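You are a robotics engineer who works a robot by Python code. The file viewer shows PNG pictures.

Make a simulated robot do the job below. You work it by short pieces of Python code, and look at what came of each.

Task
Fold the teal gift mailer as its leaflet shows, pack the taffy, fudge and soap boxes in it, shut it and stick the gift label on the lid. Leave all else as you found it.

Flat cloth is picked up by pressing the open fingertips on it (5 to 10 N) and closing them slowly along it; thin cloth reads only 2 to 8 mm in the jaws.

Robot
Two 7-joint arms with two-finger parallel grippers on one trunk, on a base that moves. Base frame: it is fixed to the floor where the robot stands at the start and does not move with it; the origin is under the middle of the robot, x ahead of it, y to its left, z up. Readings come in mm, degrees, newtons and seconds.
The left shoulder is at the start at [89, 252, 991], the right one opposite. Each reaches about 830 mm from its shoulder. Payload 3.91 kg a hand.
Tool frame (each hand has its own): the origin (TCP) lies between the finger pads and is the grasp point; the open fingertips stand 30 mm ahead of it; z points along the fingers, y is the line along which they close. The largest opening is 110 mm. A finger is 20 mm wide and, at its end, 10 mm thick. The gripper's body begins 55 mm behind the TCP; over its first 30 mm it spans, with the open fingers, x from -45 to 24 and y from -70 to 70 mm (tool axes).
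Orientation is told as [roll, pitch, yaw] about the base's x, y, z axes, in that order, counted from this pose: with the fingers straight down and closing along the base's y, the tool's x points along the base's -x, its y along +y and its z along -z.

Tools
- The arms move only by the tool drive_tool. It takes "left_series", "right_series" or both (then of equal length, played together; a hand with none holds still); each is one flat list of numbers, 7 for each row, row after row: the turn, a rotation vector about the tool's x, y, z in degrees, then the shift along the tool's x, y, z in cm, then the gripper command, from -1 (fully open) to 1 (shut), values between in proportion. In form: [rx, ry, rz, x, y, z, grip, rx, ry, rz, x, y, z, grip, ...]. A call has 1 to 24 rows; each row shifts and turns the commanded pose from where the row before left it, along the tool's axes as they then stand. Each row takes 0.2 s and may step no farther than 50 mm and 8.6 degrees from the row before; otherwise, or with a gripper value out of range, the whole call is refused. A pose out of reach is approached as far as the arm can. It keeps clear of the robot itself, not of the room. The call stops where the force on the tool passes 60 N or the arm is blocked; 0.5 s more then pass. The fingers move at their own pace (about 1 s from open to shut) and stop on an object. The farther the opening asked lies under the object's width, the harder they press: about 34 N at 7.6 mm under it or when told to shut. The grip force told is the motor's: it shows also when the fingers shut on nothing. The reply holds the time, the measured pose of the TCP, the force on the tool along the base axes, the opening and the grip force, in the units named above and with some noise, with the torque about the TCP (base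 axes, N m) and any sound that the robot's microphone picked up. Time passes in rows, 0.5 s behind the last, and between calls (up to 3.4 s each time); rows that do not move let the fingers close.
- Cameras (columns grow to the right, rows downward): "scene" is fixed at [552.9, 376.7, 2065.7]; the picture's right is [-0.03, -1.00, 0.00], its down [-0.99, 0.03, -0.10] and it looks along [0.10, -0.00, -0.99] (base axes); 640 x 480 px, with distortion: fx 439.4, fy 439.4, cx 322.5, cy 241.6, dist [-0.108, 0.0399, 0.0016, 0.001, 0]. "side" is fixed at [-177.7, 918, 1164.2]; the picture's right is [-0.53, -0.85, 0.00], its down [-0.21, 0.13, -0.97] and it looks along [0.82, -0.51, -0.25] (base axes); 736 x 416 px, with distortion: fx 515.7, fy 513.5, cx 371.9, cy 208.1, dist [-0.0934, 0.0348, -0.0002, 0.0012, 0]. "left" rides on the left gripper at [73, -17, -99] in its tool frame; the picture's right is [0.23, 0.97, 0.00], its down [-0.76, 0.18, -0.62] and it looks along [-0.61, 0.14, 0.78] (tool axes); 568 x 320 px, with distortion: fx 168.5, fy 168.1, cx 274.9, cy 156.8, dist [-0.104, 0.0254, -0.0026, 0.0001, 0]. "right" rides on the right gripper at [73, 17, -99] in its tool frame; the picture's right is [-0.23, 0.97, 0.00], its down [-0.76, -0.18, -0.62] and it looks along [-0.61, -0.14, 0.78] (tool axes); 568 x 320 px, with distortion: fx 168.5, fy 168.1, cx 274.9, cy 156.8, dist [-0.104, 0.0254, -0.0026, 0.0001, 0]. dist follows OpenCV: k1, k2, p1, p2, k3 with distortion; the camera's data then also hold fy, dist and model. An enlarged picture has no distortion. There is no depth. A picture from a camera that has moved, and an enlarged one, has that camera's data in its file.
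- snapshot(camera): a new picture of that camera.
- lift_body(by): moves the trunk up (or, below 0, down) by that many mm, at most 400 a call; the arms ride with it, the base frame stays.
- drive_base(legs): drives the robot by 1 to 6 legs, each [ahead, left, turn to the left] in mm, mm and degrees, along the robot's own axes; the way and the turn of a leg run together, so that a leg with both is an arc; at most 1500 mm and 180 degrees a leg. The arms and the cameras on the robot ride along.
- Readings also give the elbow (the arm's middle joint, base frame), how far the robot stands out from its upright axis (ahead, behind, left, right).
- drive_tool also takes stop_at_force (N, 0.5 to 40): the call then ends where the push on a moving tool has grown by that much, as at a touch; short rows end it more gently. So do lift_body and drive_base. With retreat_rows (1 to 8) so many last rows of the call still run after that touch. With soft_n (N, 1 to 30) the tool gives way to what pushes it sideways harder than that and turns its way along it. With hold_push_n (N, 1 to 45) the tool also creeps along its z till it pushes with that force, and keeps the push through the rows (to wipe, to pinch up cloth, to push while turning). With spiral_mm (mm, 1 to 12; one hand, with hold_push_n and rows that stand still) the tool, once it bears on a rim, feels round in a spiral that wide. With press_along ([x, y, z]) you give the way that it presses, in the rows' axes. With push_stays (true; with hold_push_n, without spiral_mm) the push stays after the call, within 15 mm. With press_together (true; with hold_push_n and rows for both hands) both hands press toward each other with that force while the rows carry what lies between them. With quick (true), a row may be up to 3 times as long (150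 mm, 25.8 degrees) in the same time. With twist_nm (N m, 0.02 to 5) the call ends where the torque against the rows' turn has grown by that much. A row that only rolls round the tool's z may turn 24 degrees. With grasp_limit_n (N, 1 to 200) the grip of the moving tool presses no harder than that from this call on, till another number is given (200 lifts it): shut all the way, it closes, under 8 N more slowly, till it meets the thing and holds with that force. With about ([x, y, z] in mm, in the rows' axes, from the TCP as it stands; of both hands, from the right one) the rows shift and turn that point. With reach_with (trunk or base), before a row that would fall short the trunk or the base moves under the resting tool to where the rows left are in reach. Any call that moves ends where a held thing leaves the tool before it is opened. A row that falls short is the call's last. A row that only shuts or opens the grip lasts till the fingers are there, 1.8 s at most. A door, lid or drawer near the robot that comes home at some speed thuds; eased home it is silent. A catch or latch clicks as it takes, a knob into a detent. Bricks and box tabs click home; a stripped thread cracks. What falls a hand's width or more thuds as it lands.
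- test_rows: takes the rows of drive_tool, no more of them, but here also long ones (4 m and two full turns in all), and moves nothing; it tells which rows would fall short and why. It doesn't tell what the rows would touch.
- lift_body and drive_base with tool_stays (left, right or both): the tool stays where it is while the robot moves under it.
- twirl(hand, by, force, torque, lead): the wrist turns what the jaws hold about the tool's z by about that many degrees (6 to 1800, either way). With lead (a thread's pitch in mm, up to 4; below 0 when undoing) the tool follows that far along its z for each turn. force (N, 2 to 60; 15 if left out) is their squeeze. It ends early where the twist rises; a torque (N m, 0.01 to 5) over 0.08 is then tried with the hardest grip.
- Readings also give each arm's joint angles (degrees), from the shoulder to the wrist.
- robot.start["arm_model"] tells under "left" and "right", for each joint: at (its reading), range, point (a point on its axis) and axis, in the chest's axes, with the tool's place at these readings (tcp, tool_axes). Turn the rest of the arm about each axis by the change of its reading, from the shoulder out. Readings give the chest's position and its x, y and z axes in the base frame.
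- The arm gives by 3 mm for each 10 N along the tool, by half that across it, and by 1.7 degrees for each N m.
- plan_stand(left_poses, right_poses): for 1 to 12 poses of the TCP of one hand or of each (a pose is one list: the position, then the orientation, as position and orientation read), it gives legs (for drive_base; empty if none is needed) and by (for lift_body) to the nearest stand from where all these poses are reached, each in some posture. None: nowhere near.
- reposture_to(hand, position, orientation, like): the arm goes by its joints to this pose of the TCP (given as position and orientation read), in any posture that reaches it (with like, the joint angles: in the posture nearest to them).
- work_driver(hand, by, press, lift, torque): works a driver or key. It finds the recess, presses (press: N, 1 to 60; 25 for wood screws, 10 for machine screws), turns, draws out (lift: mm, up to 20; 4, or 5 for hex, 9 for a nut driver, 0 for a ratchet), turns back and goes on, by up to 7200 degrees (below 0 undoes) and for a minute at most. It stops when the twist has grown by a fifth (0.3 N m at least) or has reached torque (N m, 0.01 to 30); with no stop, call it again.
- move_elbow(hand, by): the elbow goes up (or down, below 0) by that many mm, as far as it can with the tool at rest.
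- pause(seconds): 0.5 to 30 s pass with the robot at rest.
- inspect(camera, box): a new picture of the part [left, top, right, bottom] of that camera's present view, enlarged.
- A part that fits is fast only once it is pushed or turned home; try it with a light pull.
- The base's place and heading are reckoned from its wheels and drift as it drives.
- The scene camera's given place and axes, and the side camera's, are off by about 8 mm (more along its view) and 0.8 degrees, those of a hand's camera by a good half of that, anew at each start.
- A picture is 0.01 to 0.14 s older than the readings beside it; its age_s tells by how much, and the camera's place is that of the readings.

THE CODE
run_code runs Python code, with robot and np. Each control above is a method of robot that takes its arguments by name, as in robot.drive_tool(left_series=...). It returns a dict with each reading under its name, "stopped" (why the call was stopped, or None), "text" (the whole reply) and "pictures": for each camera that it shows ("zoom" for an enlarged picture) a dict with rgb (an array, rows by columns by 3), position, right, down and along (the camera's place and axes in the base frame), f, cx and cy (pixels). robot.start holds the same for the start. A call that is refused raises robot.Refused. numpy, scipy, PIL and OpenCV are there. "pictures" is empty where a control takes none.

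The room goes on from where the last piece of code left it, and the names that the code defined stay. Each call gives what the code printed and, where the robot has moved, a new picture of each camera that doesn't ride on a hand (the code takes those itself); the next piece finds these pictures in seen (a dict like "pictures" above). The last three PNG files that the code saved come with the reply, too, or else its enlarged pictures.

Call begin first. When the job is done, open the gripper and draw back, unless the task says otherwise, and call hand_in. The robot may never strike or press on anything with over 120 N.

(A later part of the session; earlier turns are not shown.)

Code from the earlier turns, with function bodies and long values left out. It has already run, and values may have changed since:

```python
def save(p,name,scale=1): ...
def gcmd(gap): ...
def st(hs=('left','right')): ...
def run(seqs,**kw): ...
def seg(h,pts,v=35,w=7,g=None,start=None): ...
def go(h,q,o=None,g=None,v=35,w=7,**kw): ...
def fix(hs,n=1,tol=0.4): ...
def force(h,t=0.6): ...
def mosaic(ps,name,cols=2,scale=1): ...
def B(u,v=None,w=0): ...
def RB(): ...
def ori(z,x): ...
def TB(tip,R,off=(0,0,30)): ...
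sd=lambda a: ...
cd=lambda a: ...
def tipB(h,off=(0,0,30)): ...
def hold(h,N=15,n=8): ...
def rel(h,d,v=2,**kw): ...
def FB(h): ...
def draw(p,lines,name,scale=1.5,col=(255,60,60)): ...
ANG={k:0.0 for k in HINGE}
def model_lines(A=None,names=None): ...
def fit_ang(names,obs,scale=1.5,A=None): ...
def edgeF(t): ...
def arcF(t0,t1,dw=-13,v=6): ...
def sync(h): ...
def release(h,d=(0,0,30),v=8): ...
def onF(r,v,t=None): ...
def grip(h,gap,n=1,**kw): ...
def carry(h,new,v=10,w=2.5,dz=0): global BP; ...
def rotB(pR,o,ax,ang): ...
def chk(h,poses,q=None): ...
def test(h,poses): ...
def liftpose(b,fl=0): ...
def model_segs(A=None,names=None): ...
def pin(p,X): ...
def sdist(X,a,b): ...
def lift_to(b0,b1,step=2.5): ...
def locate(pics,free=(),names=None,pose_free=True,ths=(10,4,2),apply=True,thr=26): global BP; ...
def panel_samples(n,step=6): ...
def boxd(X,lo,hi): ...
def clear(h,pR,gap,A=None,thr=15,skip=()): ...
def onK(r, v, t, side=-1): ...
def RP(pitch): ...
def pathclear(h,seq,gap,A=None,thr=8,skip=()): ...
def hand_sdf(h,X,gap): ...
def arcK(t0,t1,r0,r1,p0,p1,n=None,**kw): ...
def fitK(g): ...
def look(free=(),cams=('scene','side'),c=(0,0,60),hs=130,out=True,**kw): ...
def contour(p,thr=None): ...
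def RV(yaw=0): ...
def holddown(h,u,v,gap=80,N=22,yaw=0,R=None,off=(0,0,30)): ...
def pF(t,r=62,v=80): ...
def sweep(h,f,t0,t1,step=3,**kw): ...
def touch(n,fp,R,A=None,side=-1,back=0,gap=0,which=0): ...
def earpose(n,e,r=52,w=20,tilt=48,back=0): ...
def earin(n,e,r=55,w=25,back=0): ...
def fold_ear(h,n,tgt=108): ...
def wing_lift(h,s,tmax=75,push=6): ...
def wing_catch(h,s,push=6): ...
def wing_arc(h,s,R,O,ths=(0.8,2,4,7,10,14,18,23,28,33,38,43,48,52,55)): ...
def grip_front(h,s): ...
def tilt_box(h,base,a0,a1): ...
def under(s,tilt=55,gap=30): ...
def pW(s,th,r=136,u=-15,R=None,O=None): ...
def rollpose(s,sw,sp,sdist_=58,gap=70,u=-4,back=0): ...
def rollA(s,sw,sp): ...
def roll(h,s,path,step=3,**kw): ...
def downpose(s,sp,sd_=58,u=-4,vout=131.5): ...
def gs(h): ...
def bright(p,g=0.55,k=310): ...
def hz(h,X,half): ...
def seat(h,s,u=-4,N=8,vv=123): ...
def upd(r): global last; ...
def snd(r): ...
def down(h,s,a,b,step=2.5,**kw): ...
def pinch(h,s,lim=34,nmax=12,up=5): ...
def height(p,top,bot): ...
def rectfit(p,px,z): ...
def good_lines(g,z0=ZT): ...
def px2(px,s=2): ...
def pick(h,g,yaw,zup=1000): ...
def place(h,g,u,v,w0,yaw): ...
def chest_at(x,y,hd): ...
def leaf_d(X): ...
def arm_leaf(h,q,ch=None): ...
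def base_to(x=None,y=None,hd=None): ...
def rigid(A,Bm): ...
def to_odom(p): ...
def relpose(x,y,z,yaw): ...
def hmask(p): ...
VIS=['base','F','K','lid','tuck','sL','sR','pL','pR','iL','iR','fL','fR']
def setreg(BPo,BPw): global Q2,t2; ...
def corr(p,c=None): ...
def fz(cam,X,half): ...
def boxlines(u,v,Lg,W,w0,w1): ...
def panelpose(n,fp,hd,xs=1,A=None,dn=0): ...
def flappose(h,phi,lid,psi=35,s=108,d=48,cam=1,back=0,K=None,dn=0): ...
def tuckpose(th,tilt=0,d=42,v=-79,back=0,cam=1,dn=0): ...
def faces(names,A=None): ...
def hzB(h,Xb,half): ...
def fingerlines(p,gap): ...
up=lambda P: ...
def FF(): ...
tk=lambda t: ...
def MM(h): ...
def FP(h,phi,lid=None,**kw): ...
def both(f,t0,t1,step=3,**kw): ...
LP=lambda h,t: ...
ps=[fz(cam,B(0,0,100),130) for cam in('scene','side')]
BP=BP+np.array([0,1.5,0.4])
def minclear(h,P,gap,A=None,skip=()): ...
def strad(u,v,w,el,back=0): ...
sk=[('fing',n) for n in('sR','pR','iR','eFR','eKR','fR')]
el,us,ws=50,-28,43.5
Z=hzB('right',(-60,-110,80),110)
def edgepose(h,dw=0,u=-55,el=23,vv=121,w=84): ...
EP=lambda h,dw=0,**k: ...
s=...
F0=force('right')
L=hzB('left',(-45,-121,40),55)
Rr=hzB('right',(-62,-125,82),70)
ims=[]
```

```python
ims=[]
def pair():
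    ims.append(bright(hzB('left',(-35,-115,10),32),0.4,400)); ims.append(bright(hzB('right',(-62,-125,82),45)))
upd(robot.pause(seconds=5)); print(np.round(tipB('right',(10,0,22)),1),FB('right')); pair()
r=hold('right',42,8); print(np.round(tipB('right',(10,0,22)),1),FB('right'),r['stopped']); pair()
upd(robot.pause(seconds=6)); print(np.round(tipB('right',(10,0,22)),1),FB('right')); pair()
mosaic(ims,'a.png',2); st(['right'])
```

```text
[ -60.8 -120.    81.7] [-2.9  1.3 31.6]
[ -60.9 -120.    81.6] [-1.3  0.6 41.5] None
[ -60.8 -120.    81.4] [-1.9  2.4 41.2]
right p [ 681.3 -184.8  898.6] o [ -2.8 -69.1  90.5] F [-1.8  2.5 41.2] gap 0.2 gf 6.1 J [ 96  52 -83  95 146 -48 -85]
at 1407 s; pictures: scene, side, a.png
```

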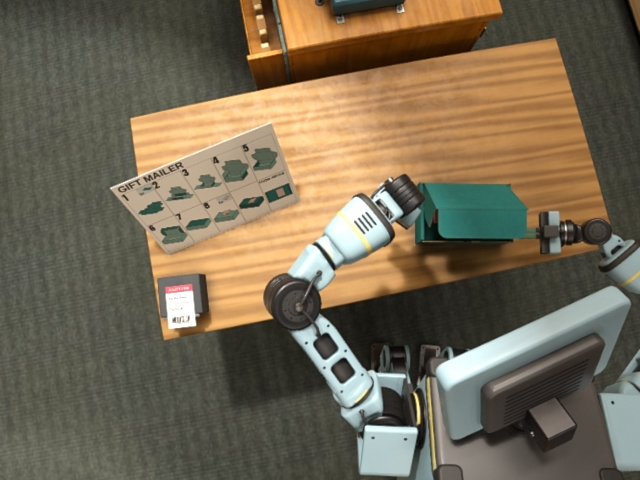

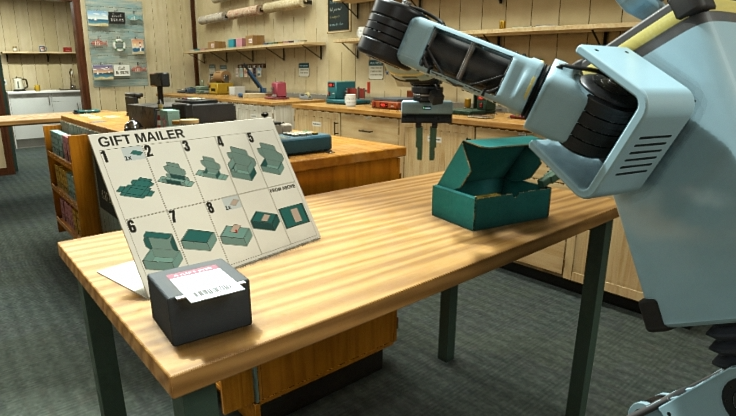

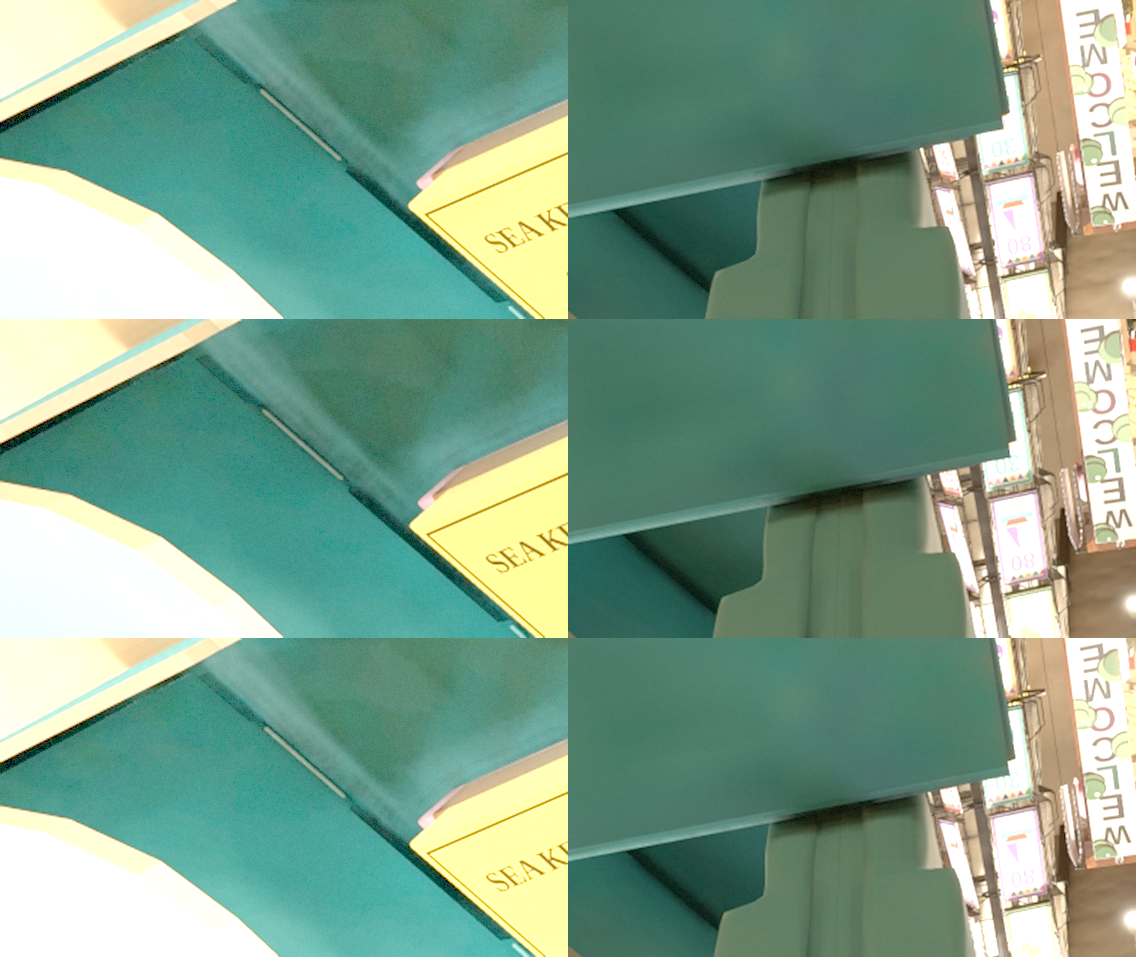

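```python
sync('right'); go('right',*EP('right',7),v=4); fix('right')
ims=[]; pair()
s=seg('right',[EP('right',12,vv=150),TB((-70,-200,130),ori((0,cd(65),-sd(65)),(0,-1,0))),TB((-95,-200,135),ori((cd(65),0.1,-sd(65)),(-1,-0.1,0)))],v=20)
run({'right':s})
P0=strad(us,-118,ws,el,back=95); go('right',*P0,v=20,g=gcmd(38)); fix('right')
Z=hzB('right',(-60,-110,80),110); x=locate([Z],names=VIS,apply=False); draw(bright(Z),model_lines(names=VIS),'b.png',2)
ps=[fz(cam,B(0,0,100),130) for cam in('scene','side')]; x=locate(ps,free=('K','lid'),names=VIS,apply=False)
mosaic(ims,'a.png',2)
```

```text
Traceback (most recent call last):
  File "code131", line 6, in <module>
    P0=strad(us,-118,ws,el,back=95); go('right',*P0,v=20,g=gcmd(38)); fix('right')
                                                                      ~~~^^^^^^^^^
  File "code12", line 9, in fix
    assert np.linalg.norm(e[:3])<12, e
           ^^^^^^^^^^^^^^^^^^^^^^^^
AssertionError: [ -0.2  -1.5 -12.6  -1.4   0.7   0.2]
at 1415 s; pictures: scene, side, 1055_zoom.png, 1057_zoom.png
```

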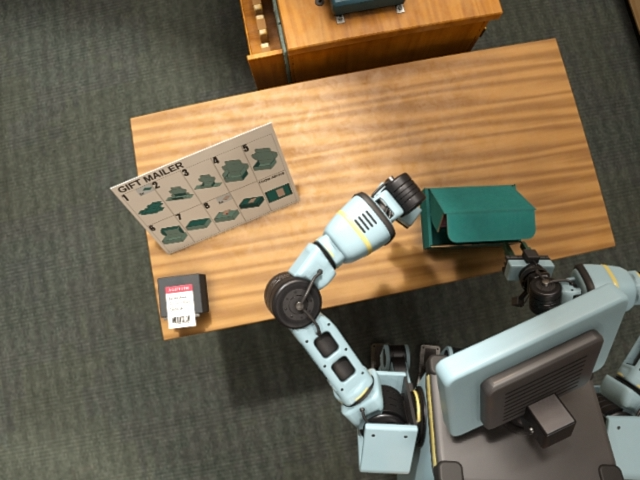

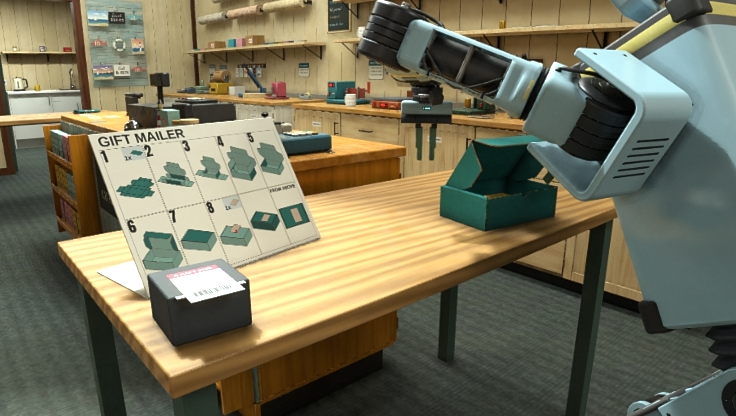

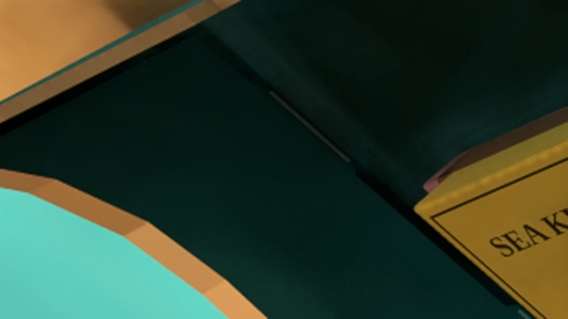

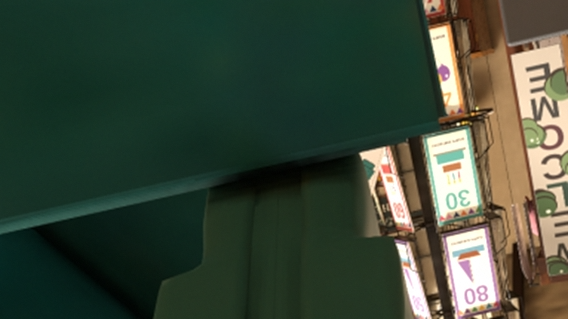

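```python
upd(robot.pause(seconds=0.5)); sync('right'); st()
ps=[fz(cam,B(0,0,100),130) for cam in('scene','side')]
BP=BP+np.array([-10,-20,0.])
x=locate(ps,names=VIS,ths=(20,10,4,2)); x=locate(ps,free=('K','lid','tuck'),names=VIS); print(BP,ANG['K'],ANG['lid'],ANG['tuck'])
draw(bright(ps[0]),model_lines(names=VIS),'a.png',1.5); draw(bright(ps[1]),model_lines(names=VIS),'b.png',1.5)
Z=hzB('right',(-60,-110,80),140); x=locate([Z],names=VIS,apply=False); draw(bright(Z),model_lines(names=VIS),'c.png',2)
```

```text
left p [ 731.7  184.1 1001.4] o [ -0.3   0.1 -37.7] F [0.4 0.4 0.3] gap 16.2 gf 0.0 J [ 148   41 -116   96  111  -82   16]
right p [ 634.6 -165.5  926.6] o [ -1.9 -39.3  -0.7] F [0.6 0.5 0.1] gap 37.7 gf 0.1 J [ 130   35 -108  135   49  -84  103]
locate d [1.57, -0.83, 2.8] n [217, 339] med [0.34, 0.44]
locate d [-0.47, 0.99, 0.02, -0.13, -1.91, -0.02] n [182, 461] med [0.56, 0.53]
[738.6 -70.    0.7] 90.88580655282317 34.53506065450942 62.82489675108311
locate d [-4.15, 2.61, 2.54] n [213] med [0.54]
at 1415 s; pictures: scene, side, a.png, b.png, c.png
```

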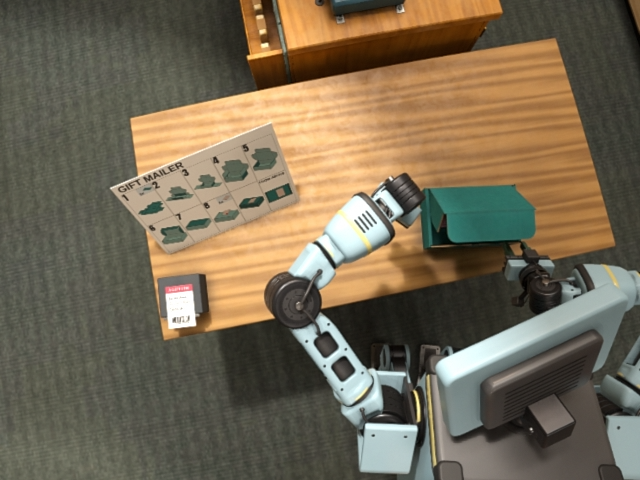

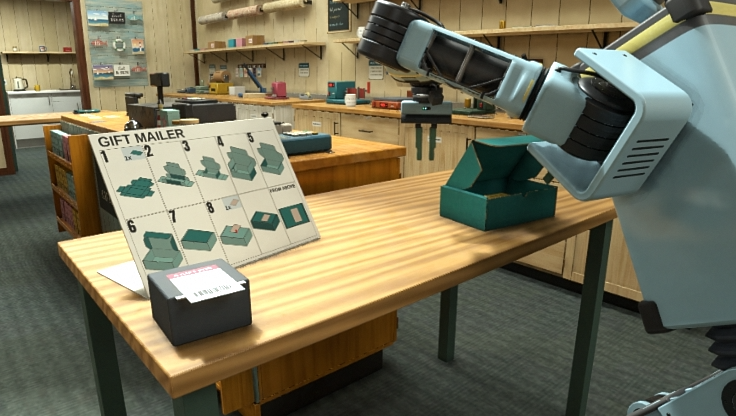

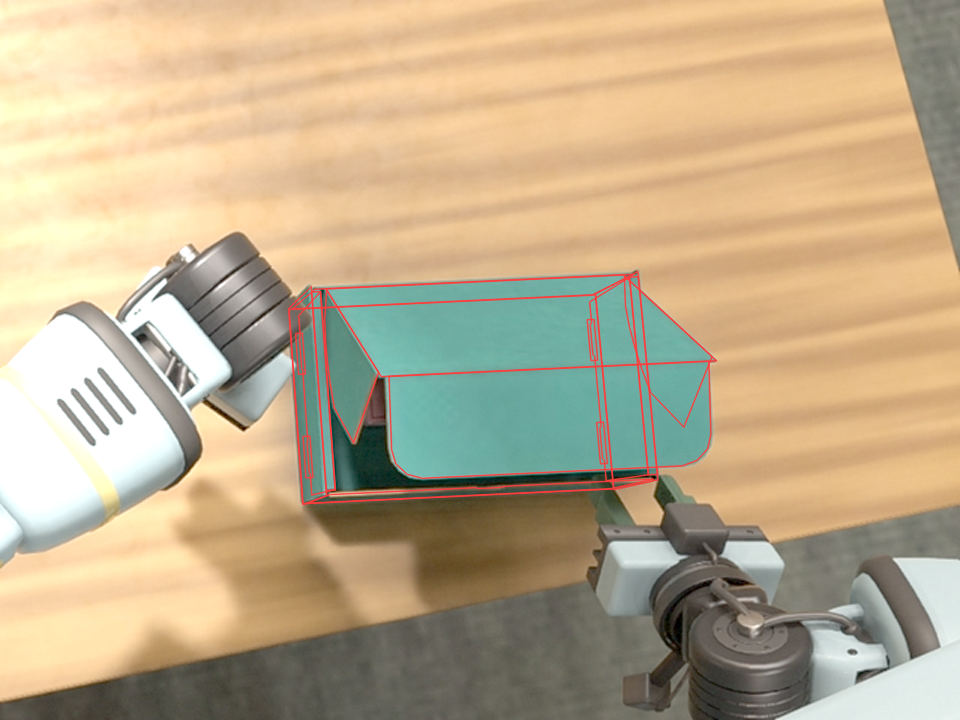

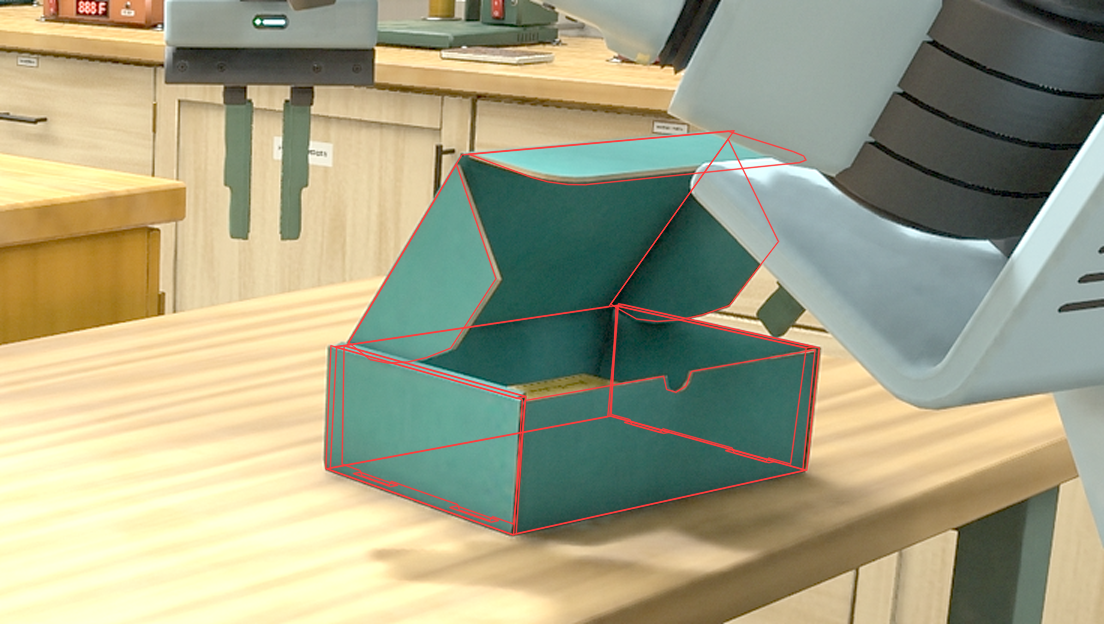

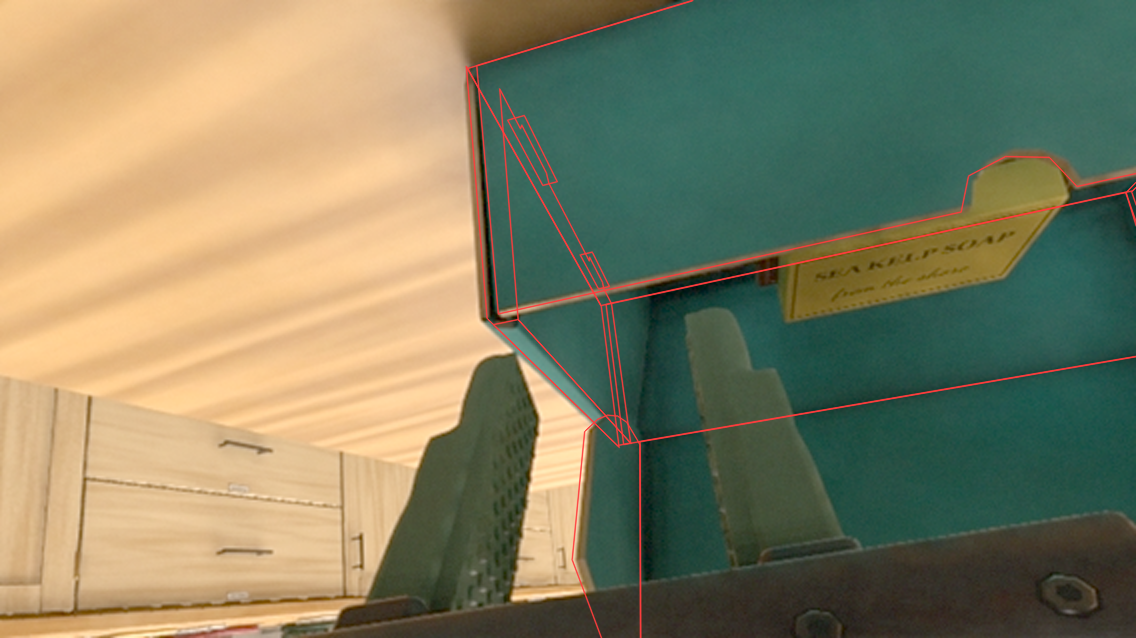

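```python
ANG['fL']=ANG['fR']=87.5; BP=BP+np.array([0,0.7,0.3])
for w in(36,40,43):
    f=lambda x:-minclear('right',strad(x[0],-120,w,x[1]),30,skip=sk)[0][0]
    best=min(((f((u,e_)),u,e_) for u in range(-36,-17,2) for e_ in range(46,60,1))); print(w,best)
    if w==40: us,el,ws=best[1],best[2],w
print([minclear('right',strad(us,-118,ws,el,back=b),38)[:2] for b in(95,70,50,30,15,0)])
go('right',*strad(us,-118,ws,el,back=95),v=10); fix('right')
r=go('right',*strad(us,-118,ws,el,back=45),v=8,stop_at_force=4); fix('right')
Z=hzB('right',(-60,-110,80),140); draw(bright(Z),model_lines(names=VIS),'c.png',2); print(gs('right'))
ps=[fz(cam,B(0,0,100),130) for cam in('scene','side')]; x=locate(ps,free=('lid',),names=VIS,apply=False)
draw(bright(ps[0]),model_lines(names=VIS),'a.png',1.5)
```

```text
36 (-3.2, -22, 49)
40 (-4.2, -20, 46)
43 (-4.9, -22, 46)
[[(23.2, 'fing-F'), (23.4, 'fing-sR')], [(5.2, 'fing-F'), (7.5, 'fing-sR')], [(5.2, 'fing-F'), (7.1, 'fing-pR')], [(4.2, 'fing-F'), (7.1, 'fing-pR')], [(4.2, 'fing-F'), (7.1, 'fing-pR')], [(4.2, 'fing-F'), (4.5, 'body-fR')]]
F [ 0.9 -0.6  0. ] gap 37.7 gf 0.1 tip [ -51.3 -116.5   73. ]
locate d [-0.01, -0.94, -0.33, -0.0] n [179, 434] med [0.56, 0.48]
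at 1420 s; pictures: scene, side, c.png, a.png
```

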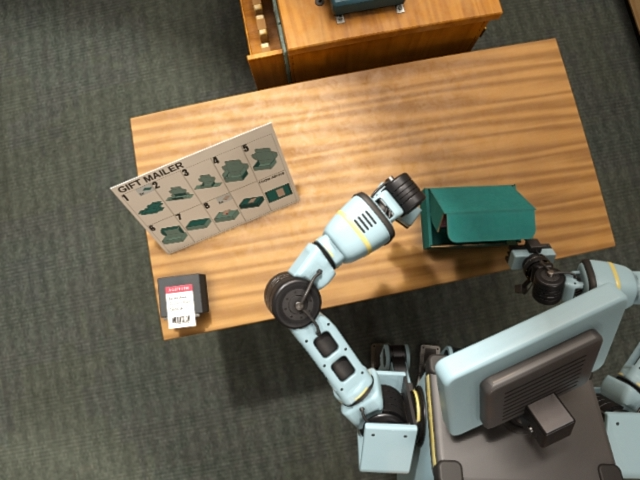

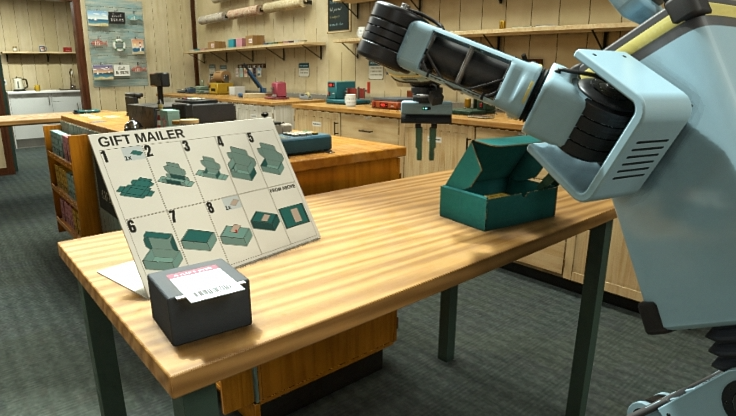

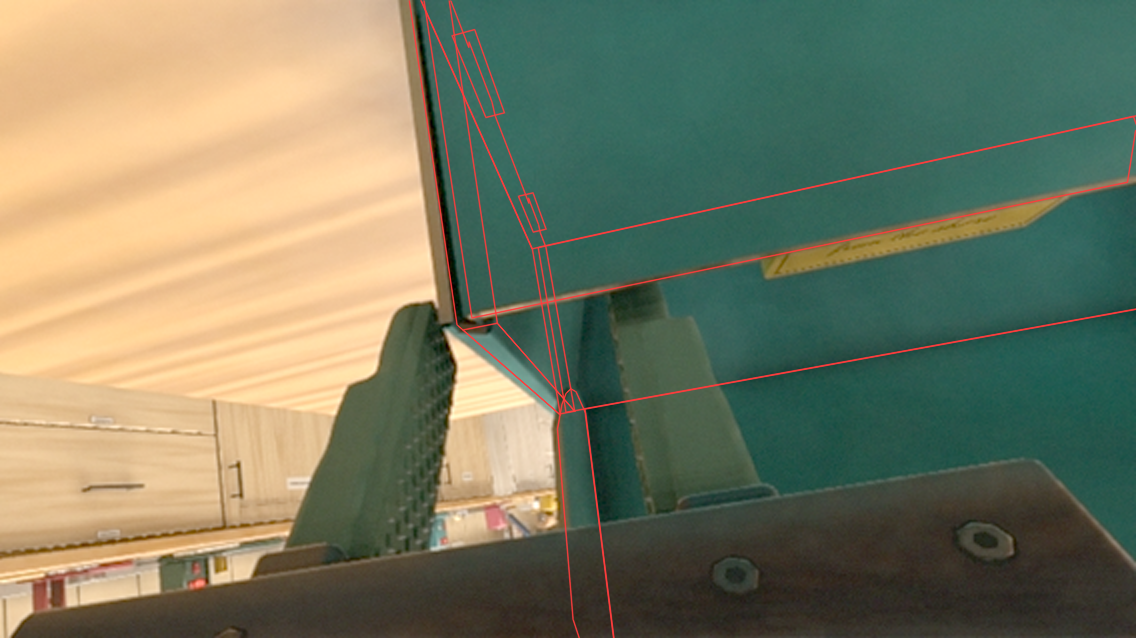

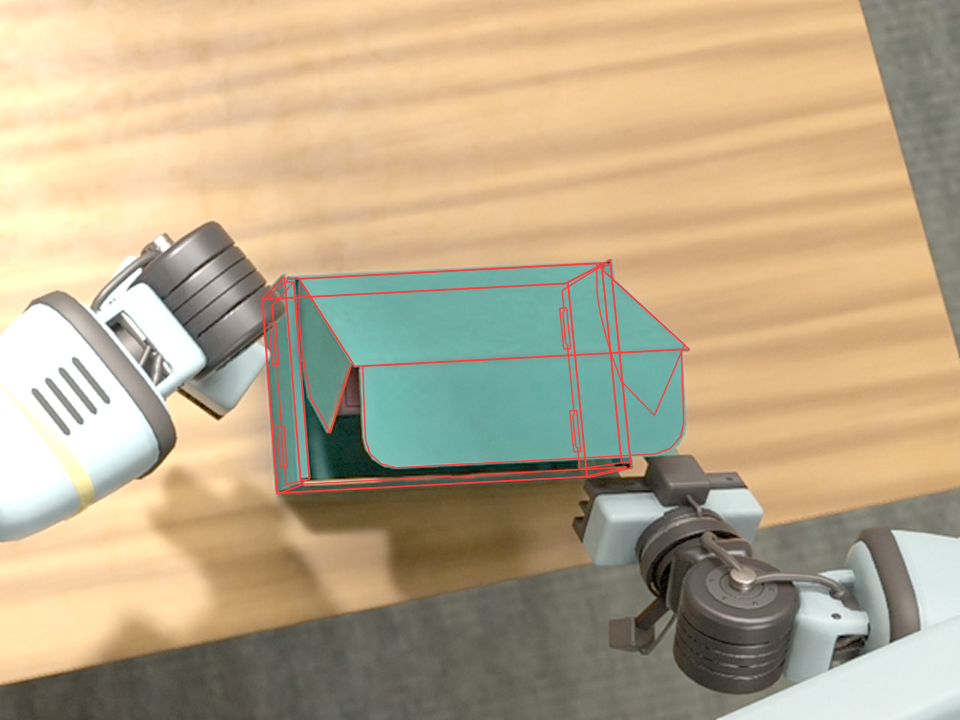

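```python
r=go('right',*strad(us,-118,ws,el),v=5,stop_at_force=4); fix('right'); print(gs('right'))
ims=[]
def foot(): ims.append(bright(hzB('left',(-35,-115,15),40),0.4,400))
foot()
for g in(30,23,17):
    P=strad(us,-(131.5-g/2),ws,el); run({'right':[(*P,gcmd(g))]*3},grasp_limit_n=200); print(g,gs('right'))
foot()
P=strad(us,-125.8,ws,el); run({'right':[(*P,1.)]*5}); print(gs('right'),force('right')); foot()
upd(robot.pause(seconds=2)); print(gs('right')); foot()
mosaic(ims,'a.png',2)
```

```text
F [ 0.   0.5 -0.5] gap 37.7 gf 0.0 tip [ -19.4 -117.2   39.9]
30 F [-0.3  0.1  0.6] gap 29.9 gf 0.0 tip [ -20.4 -114.9   40.6]
23 F [ 0.6 -0.5  0.4] gap 22.9 gf 0.0 tip [ -19.  -119.2   40.7]
17 F [-0.1  0.9  1. ] gap 17.2 gf 1.2 tip [ -18.6 -121.4   41.4]
F [-0.5 -0.5  1.2] gap 9.0 gf 33.9 tip [ -20.5 -124.7   41.5] [-0.1 -0.4  1.9]
F [-0.1 -0.2  1. ] gap 9.0 gf 34.1 tip [ -20.5 -124.7   41.5]
at 1428 s; pictures: scene, side, a.png
```

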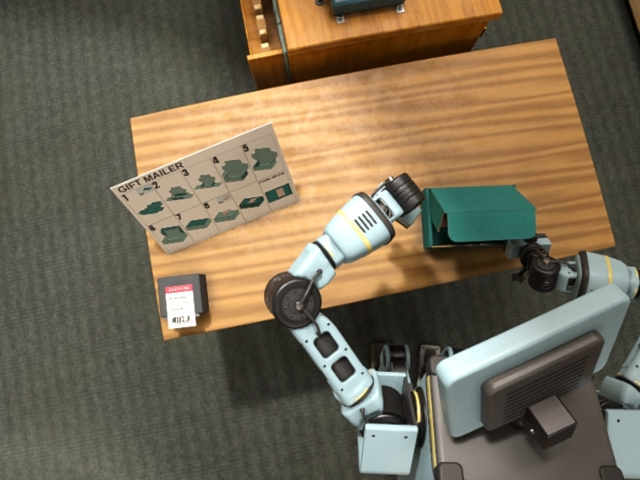

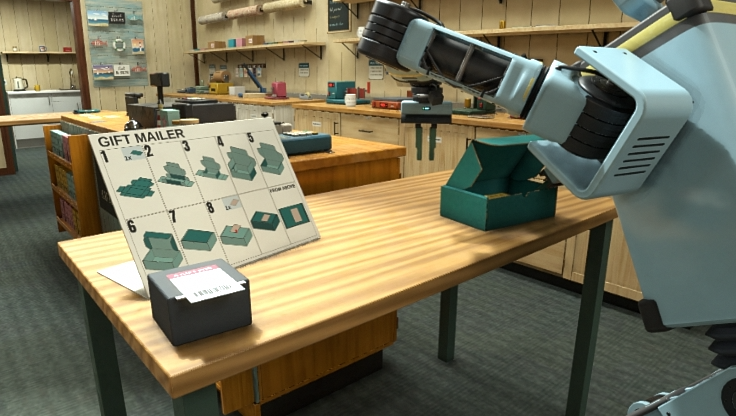

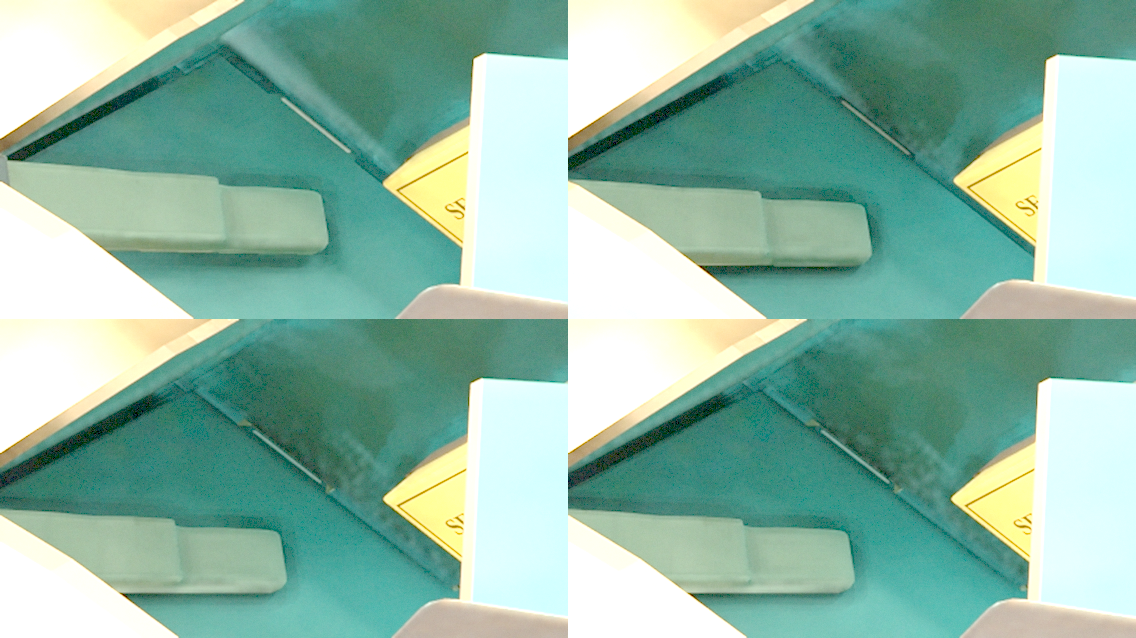

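```python
upd(robot.pause(seconds=15))
grip('right',20,n=3); ims=[]; foot()
go('right',*strad(us,-125.3,ws+1,el,back=95),v=10); foot(); print(gs('right'))
Z=hzB('right',(-70,-120,80),50); draw(bright(Z),model_lines(names=VIS),'c.png',2)
L=hzB('left',(-35,-121,3),28); save(bright(L,0.4,400),'b.png',1.7)
mosaic(ims,'a.png',2)
```

```text
F [-0.4  0.5  0.1] gap 19.9 gf 0.0 tip [ -85.5 -124.8  109.8]
at 1447 s; pictures: scene, side, c.png, b.png, a.png
```

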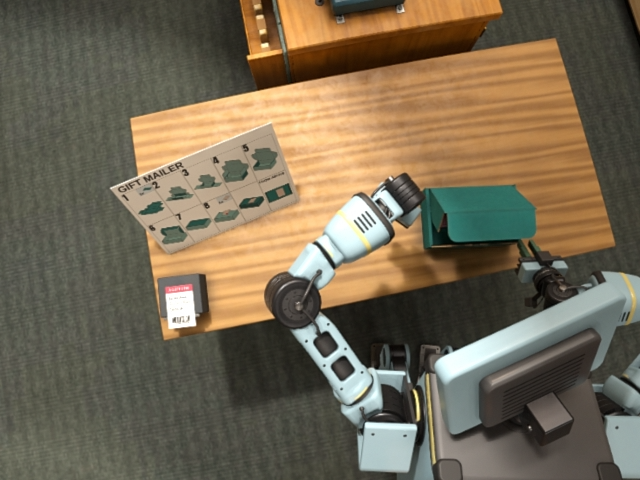

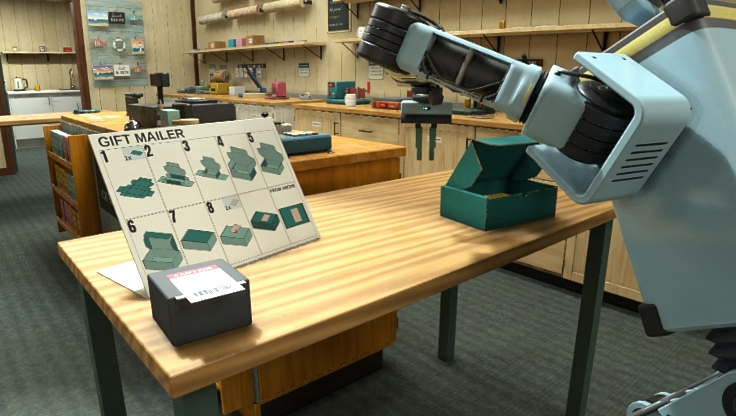

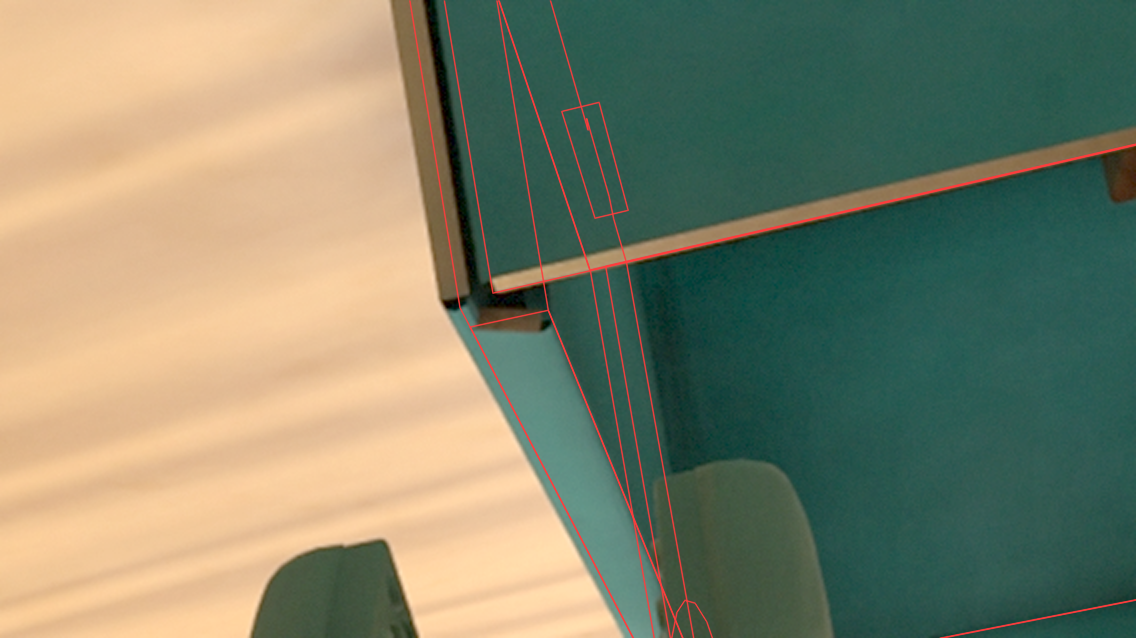

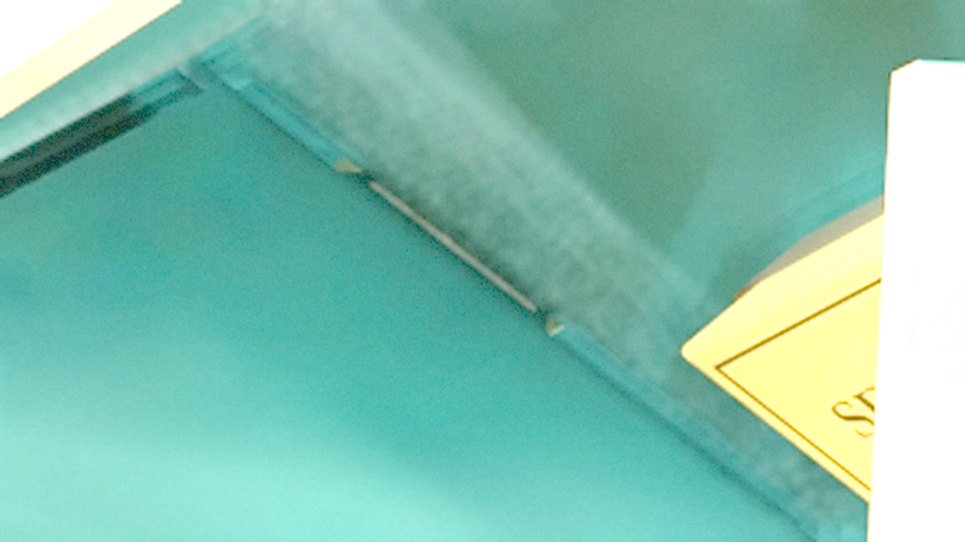

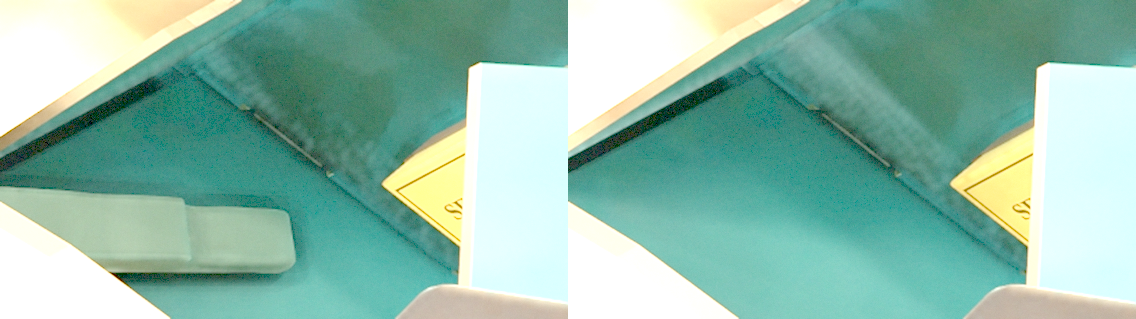

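```python
s=seg('right',[TB((-95,-200,135),ori((cd(65),0.1,-sd(65)),(-1,-0.1,0))),TB((-70,-200,130),ori((0,cd(65),-sd(65)),(0,-1,0))),EP('right',12,vv=150),EP('right',7)],v=20,g=1.)
print(pathclear('right',s,20,thr=6))
run({'right':s}); fix('right')
go('right',*EP('right',-5),v=1.5,stop_at_force=4); print(np.round(tipB('right',(10,0,22)),1),force('right'))
ims=[]
def pair():
    ims.append(bright(hzB('left',(-40,-121,3),20),0.4,400)); ims.append(bright(hzB('right',(-62,-125,82),45)))
pair()
for N in(18,34):
    r=hold('right',N,8); print(N,np.round(tipB('right',(10,0,22)),1),FB('right'),r['stopped']); pair()
mosaic(ims,'a.png',2)
```

```text
[]
NOTE {'stopped in row 8 (right hand)': "the force on the tool changed by as much as was asked; the commanded pose now lies on the row's line, as far along as the tool got"}
STOPPED: stopped in row 8 (right hand): the force on the tool changed by as much as was asked; the commanded pose now lies on the row's line, as far along as the tool got
[ -62.  -119.    81.4] [-0.5  0.4 -0.1]
NOTE {'heard': 'click, click'}
18 [ -61.8 -120.3   80.7] [-1.4  1.4 18.3] None
34 [ -62.1 -119.8   81. ] [-3.  -0.8 33.5] None
at 1459 s; pictures: scene, side, a.png
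```

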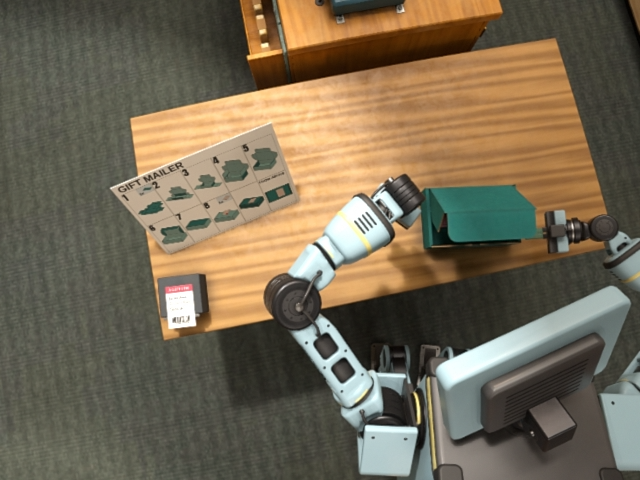

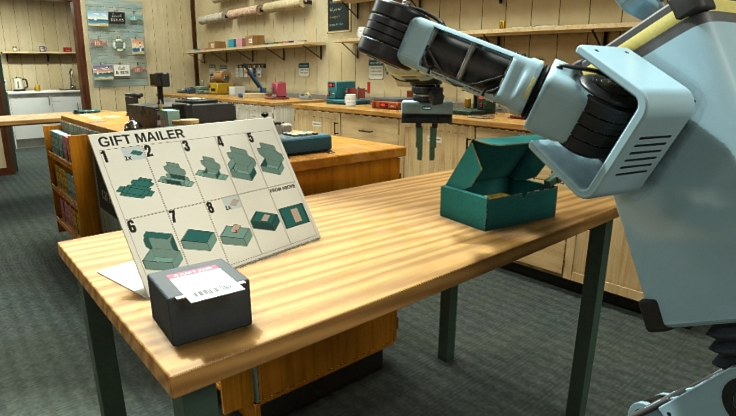

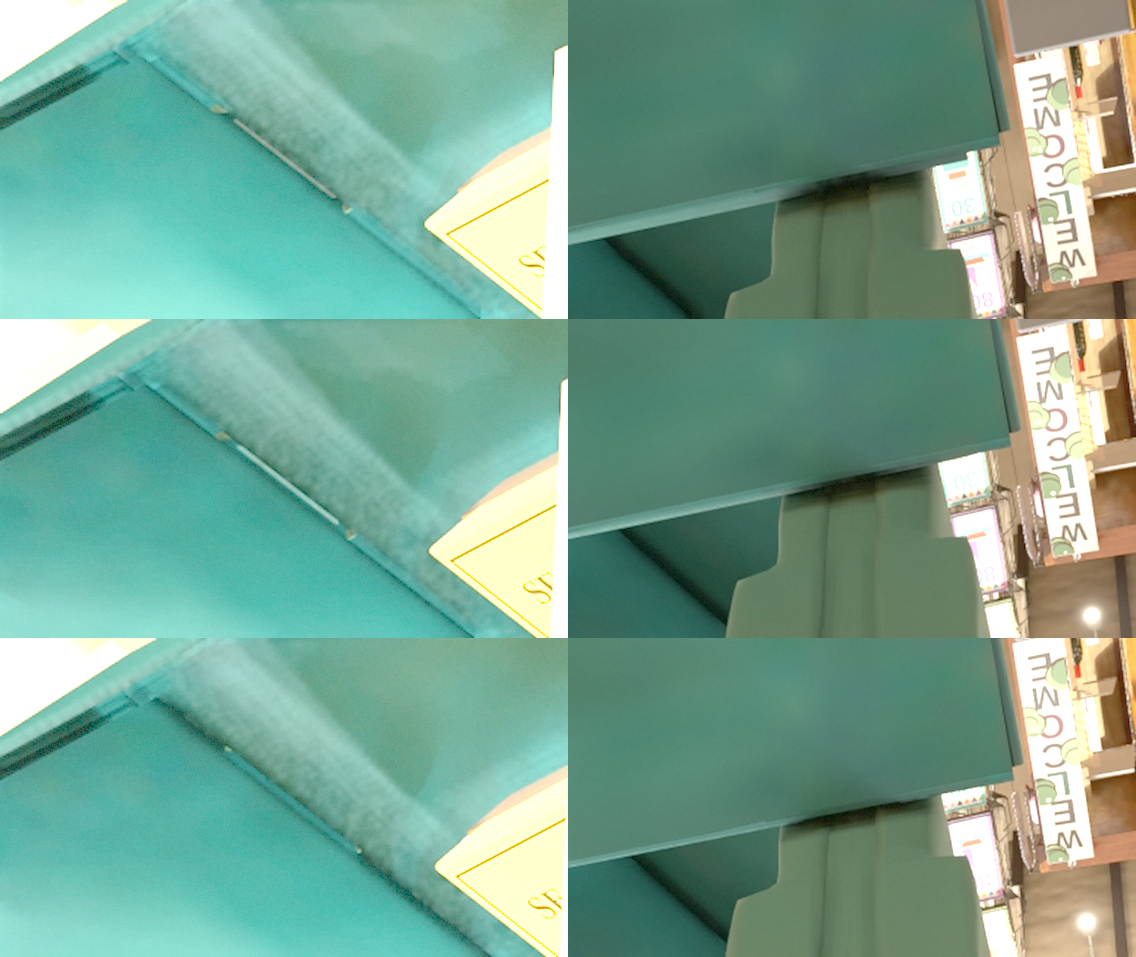

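```python
upd(robot.pause(seconds=15))
def liftoff(h,N,clear_=6):
    rel(h,(0,0,0.3*N+clear_),v=4); upd(robot.pause(seconds=0.5)); sync(h); print('lifted',gs(h))
liftoff('right',34); print(np.round(tipB('right',(10,0,22)),1))
ims=[]; pair()
go('right',*EP('right',9),v=3); go('right',*EP('right',14,vv=155),v=10)
go('right',*TB((-70,-200,130),ori((0,cd(65),-sd(65)),(0,-1,0))),v=20)
go('right',*TB((-20,-235,170),RV(35)),v=20)
ims.append(bright(hzB('left',(-40,-121,3),20),0.4,400)); ims.append(bright(hzB('right',(-40,121,3),20),0.4,400))
mosaic(ims,'a.png',2)
ps=[fz(cam,B(0,0,100),130) for cam in('scene','side')]; x=locate(ps,free=('K','lid'),names=VIS,apply=False)
L=hzB('left',(0,60,90),150); Rr=hzB('right',(0,-60,90),150); x=locate([L,Rr],names=VIS,apply=False)
```

```text
lifted F [0.1 2.3 2.3] gap 0.0 gf 26.9 tip [ -62.4 -108.6   86.8]
[ -62.4 -119.8   80.7]
locate d [2.01, -1.34, -0.01, 1.51, -2.2] n [193, 439] med [0.69, 0.67]
locate d [0.77, -2.14, -0.03] n [301, 275] med [0.88, 0.4]
at 1483 s; pictures: scene, side, a.png
```

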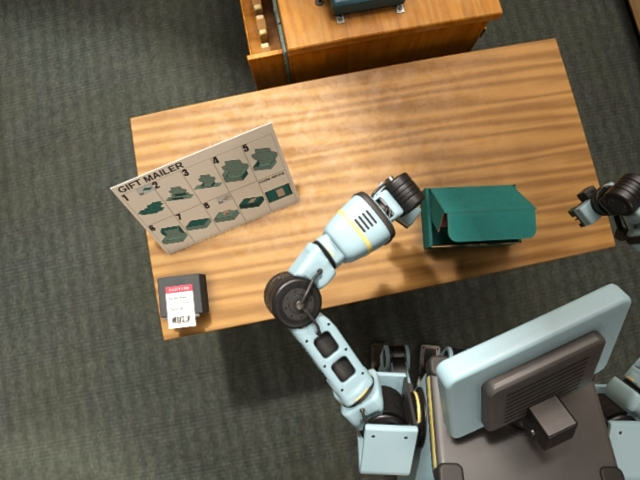

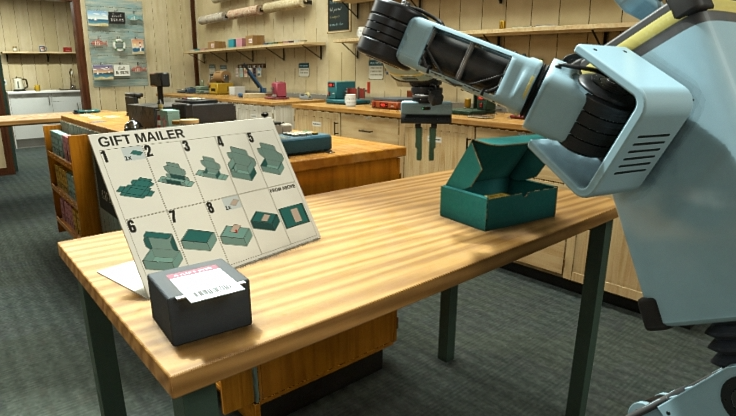

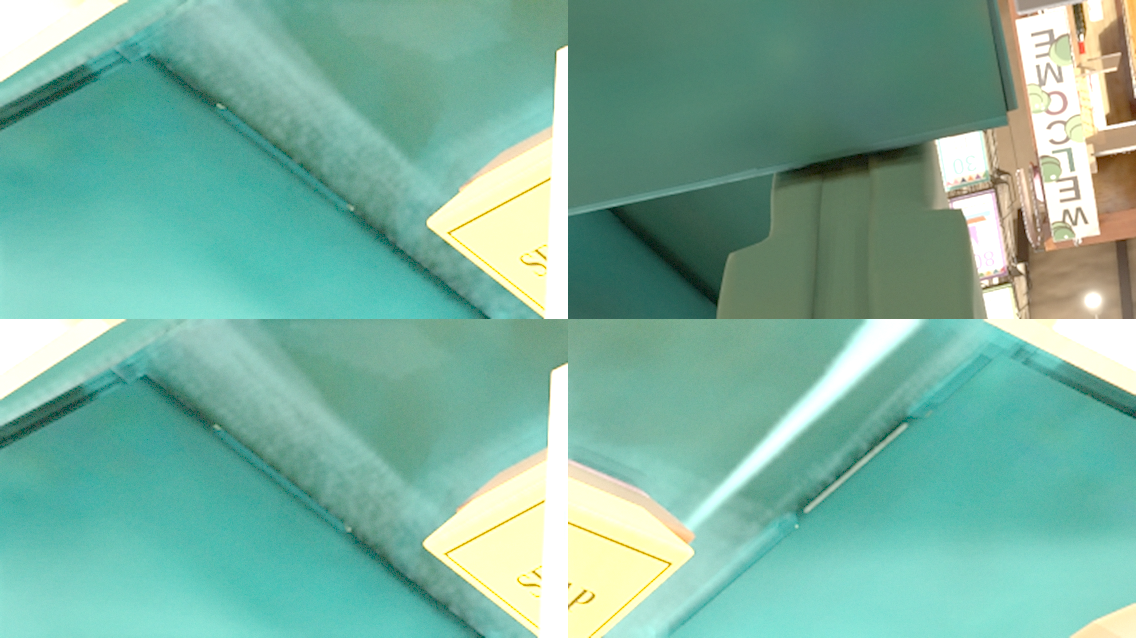

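```python
BP=BP+np.array([1,-1.7,0]); ANG['lid']=33.8
s=seg('left',[TB((-70,200,130),ori((0,-cd(65),-sd(65)),(0,1,0))),EP('left',12,vv=150),EP('left',7)],v=20,g=1.)
print(pathclear('left',s,16,thr=6)); chk('left',s[::4]+[s[-1]])
run({'left':s}); fix('left')
go('left',*EP('left',-5),v=1.5,stop_at_force=4); print(np.round(tipB('left',(10,0,22)),1),force('left'))
ims=[]
def pairL():
    ims.append(bright(hzB('right',(-40,121,3),20),0.4,400)); ims.append(bright(hzB('left',(-62,125,82),45)))
pairL()
for N in(18,34):
    r=hold('left',N,8); print(N,np.round(tipB('left',(10,0,22)),1),FB('left'),r['stopped']); pairL()
mosaic(ims,'a.png',2)
```

```text
[]
left [727. 180. 995.] [ 147.   43. -115.   99.  109.  -79.   12.] 0.0 elbow [ 525.  422. 1221.]
left [697. 160. 976.] [ 143.   50. -112.  110.  108.  -69.   -7.] 0.0 elbow [ 508.  455. 1195.]
left [666. 140. 957.] [ 136.   56. -108.  115.  110.  -61.  -31.] 0.0 elbow [ 496.  476. 1165.]
left [672. 110. 928.] [116.  61. -99. 113. 126. -40. -55.] 0.0 elbow [ 478.  497. 1098.]
left [675.  65. 909.] [100.  57. -89. 109. 138. -32. -72.] 0.0 elbow [ 488.  480. 1045.]
left [675.  65. 909.] [100.  57. -89. 109. 138. -32. -72.] 0.0 elbow [ 488.  480. 1045.]
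[-62.3 120.   82.6] [ 1.1 -0.5  2.6]
18 [-62.5 120.7  82.2] [-0.4  0.6 16.9] None
34 [-62.4 120.7  82.1] [-0.6  0.7 36. ] None
at 1493 s; pictures: scene, side, a.png
```

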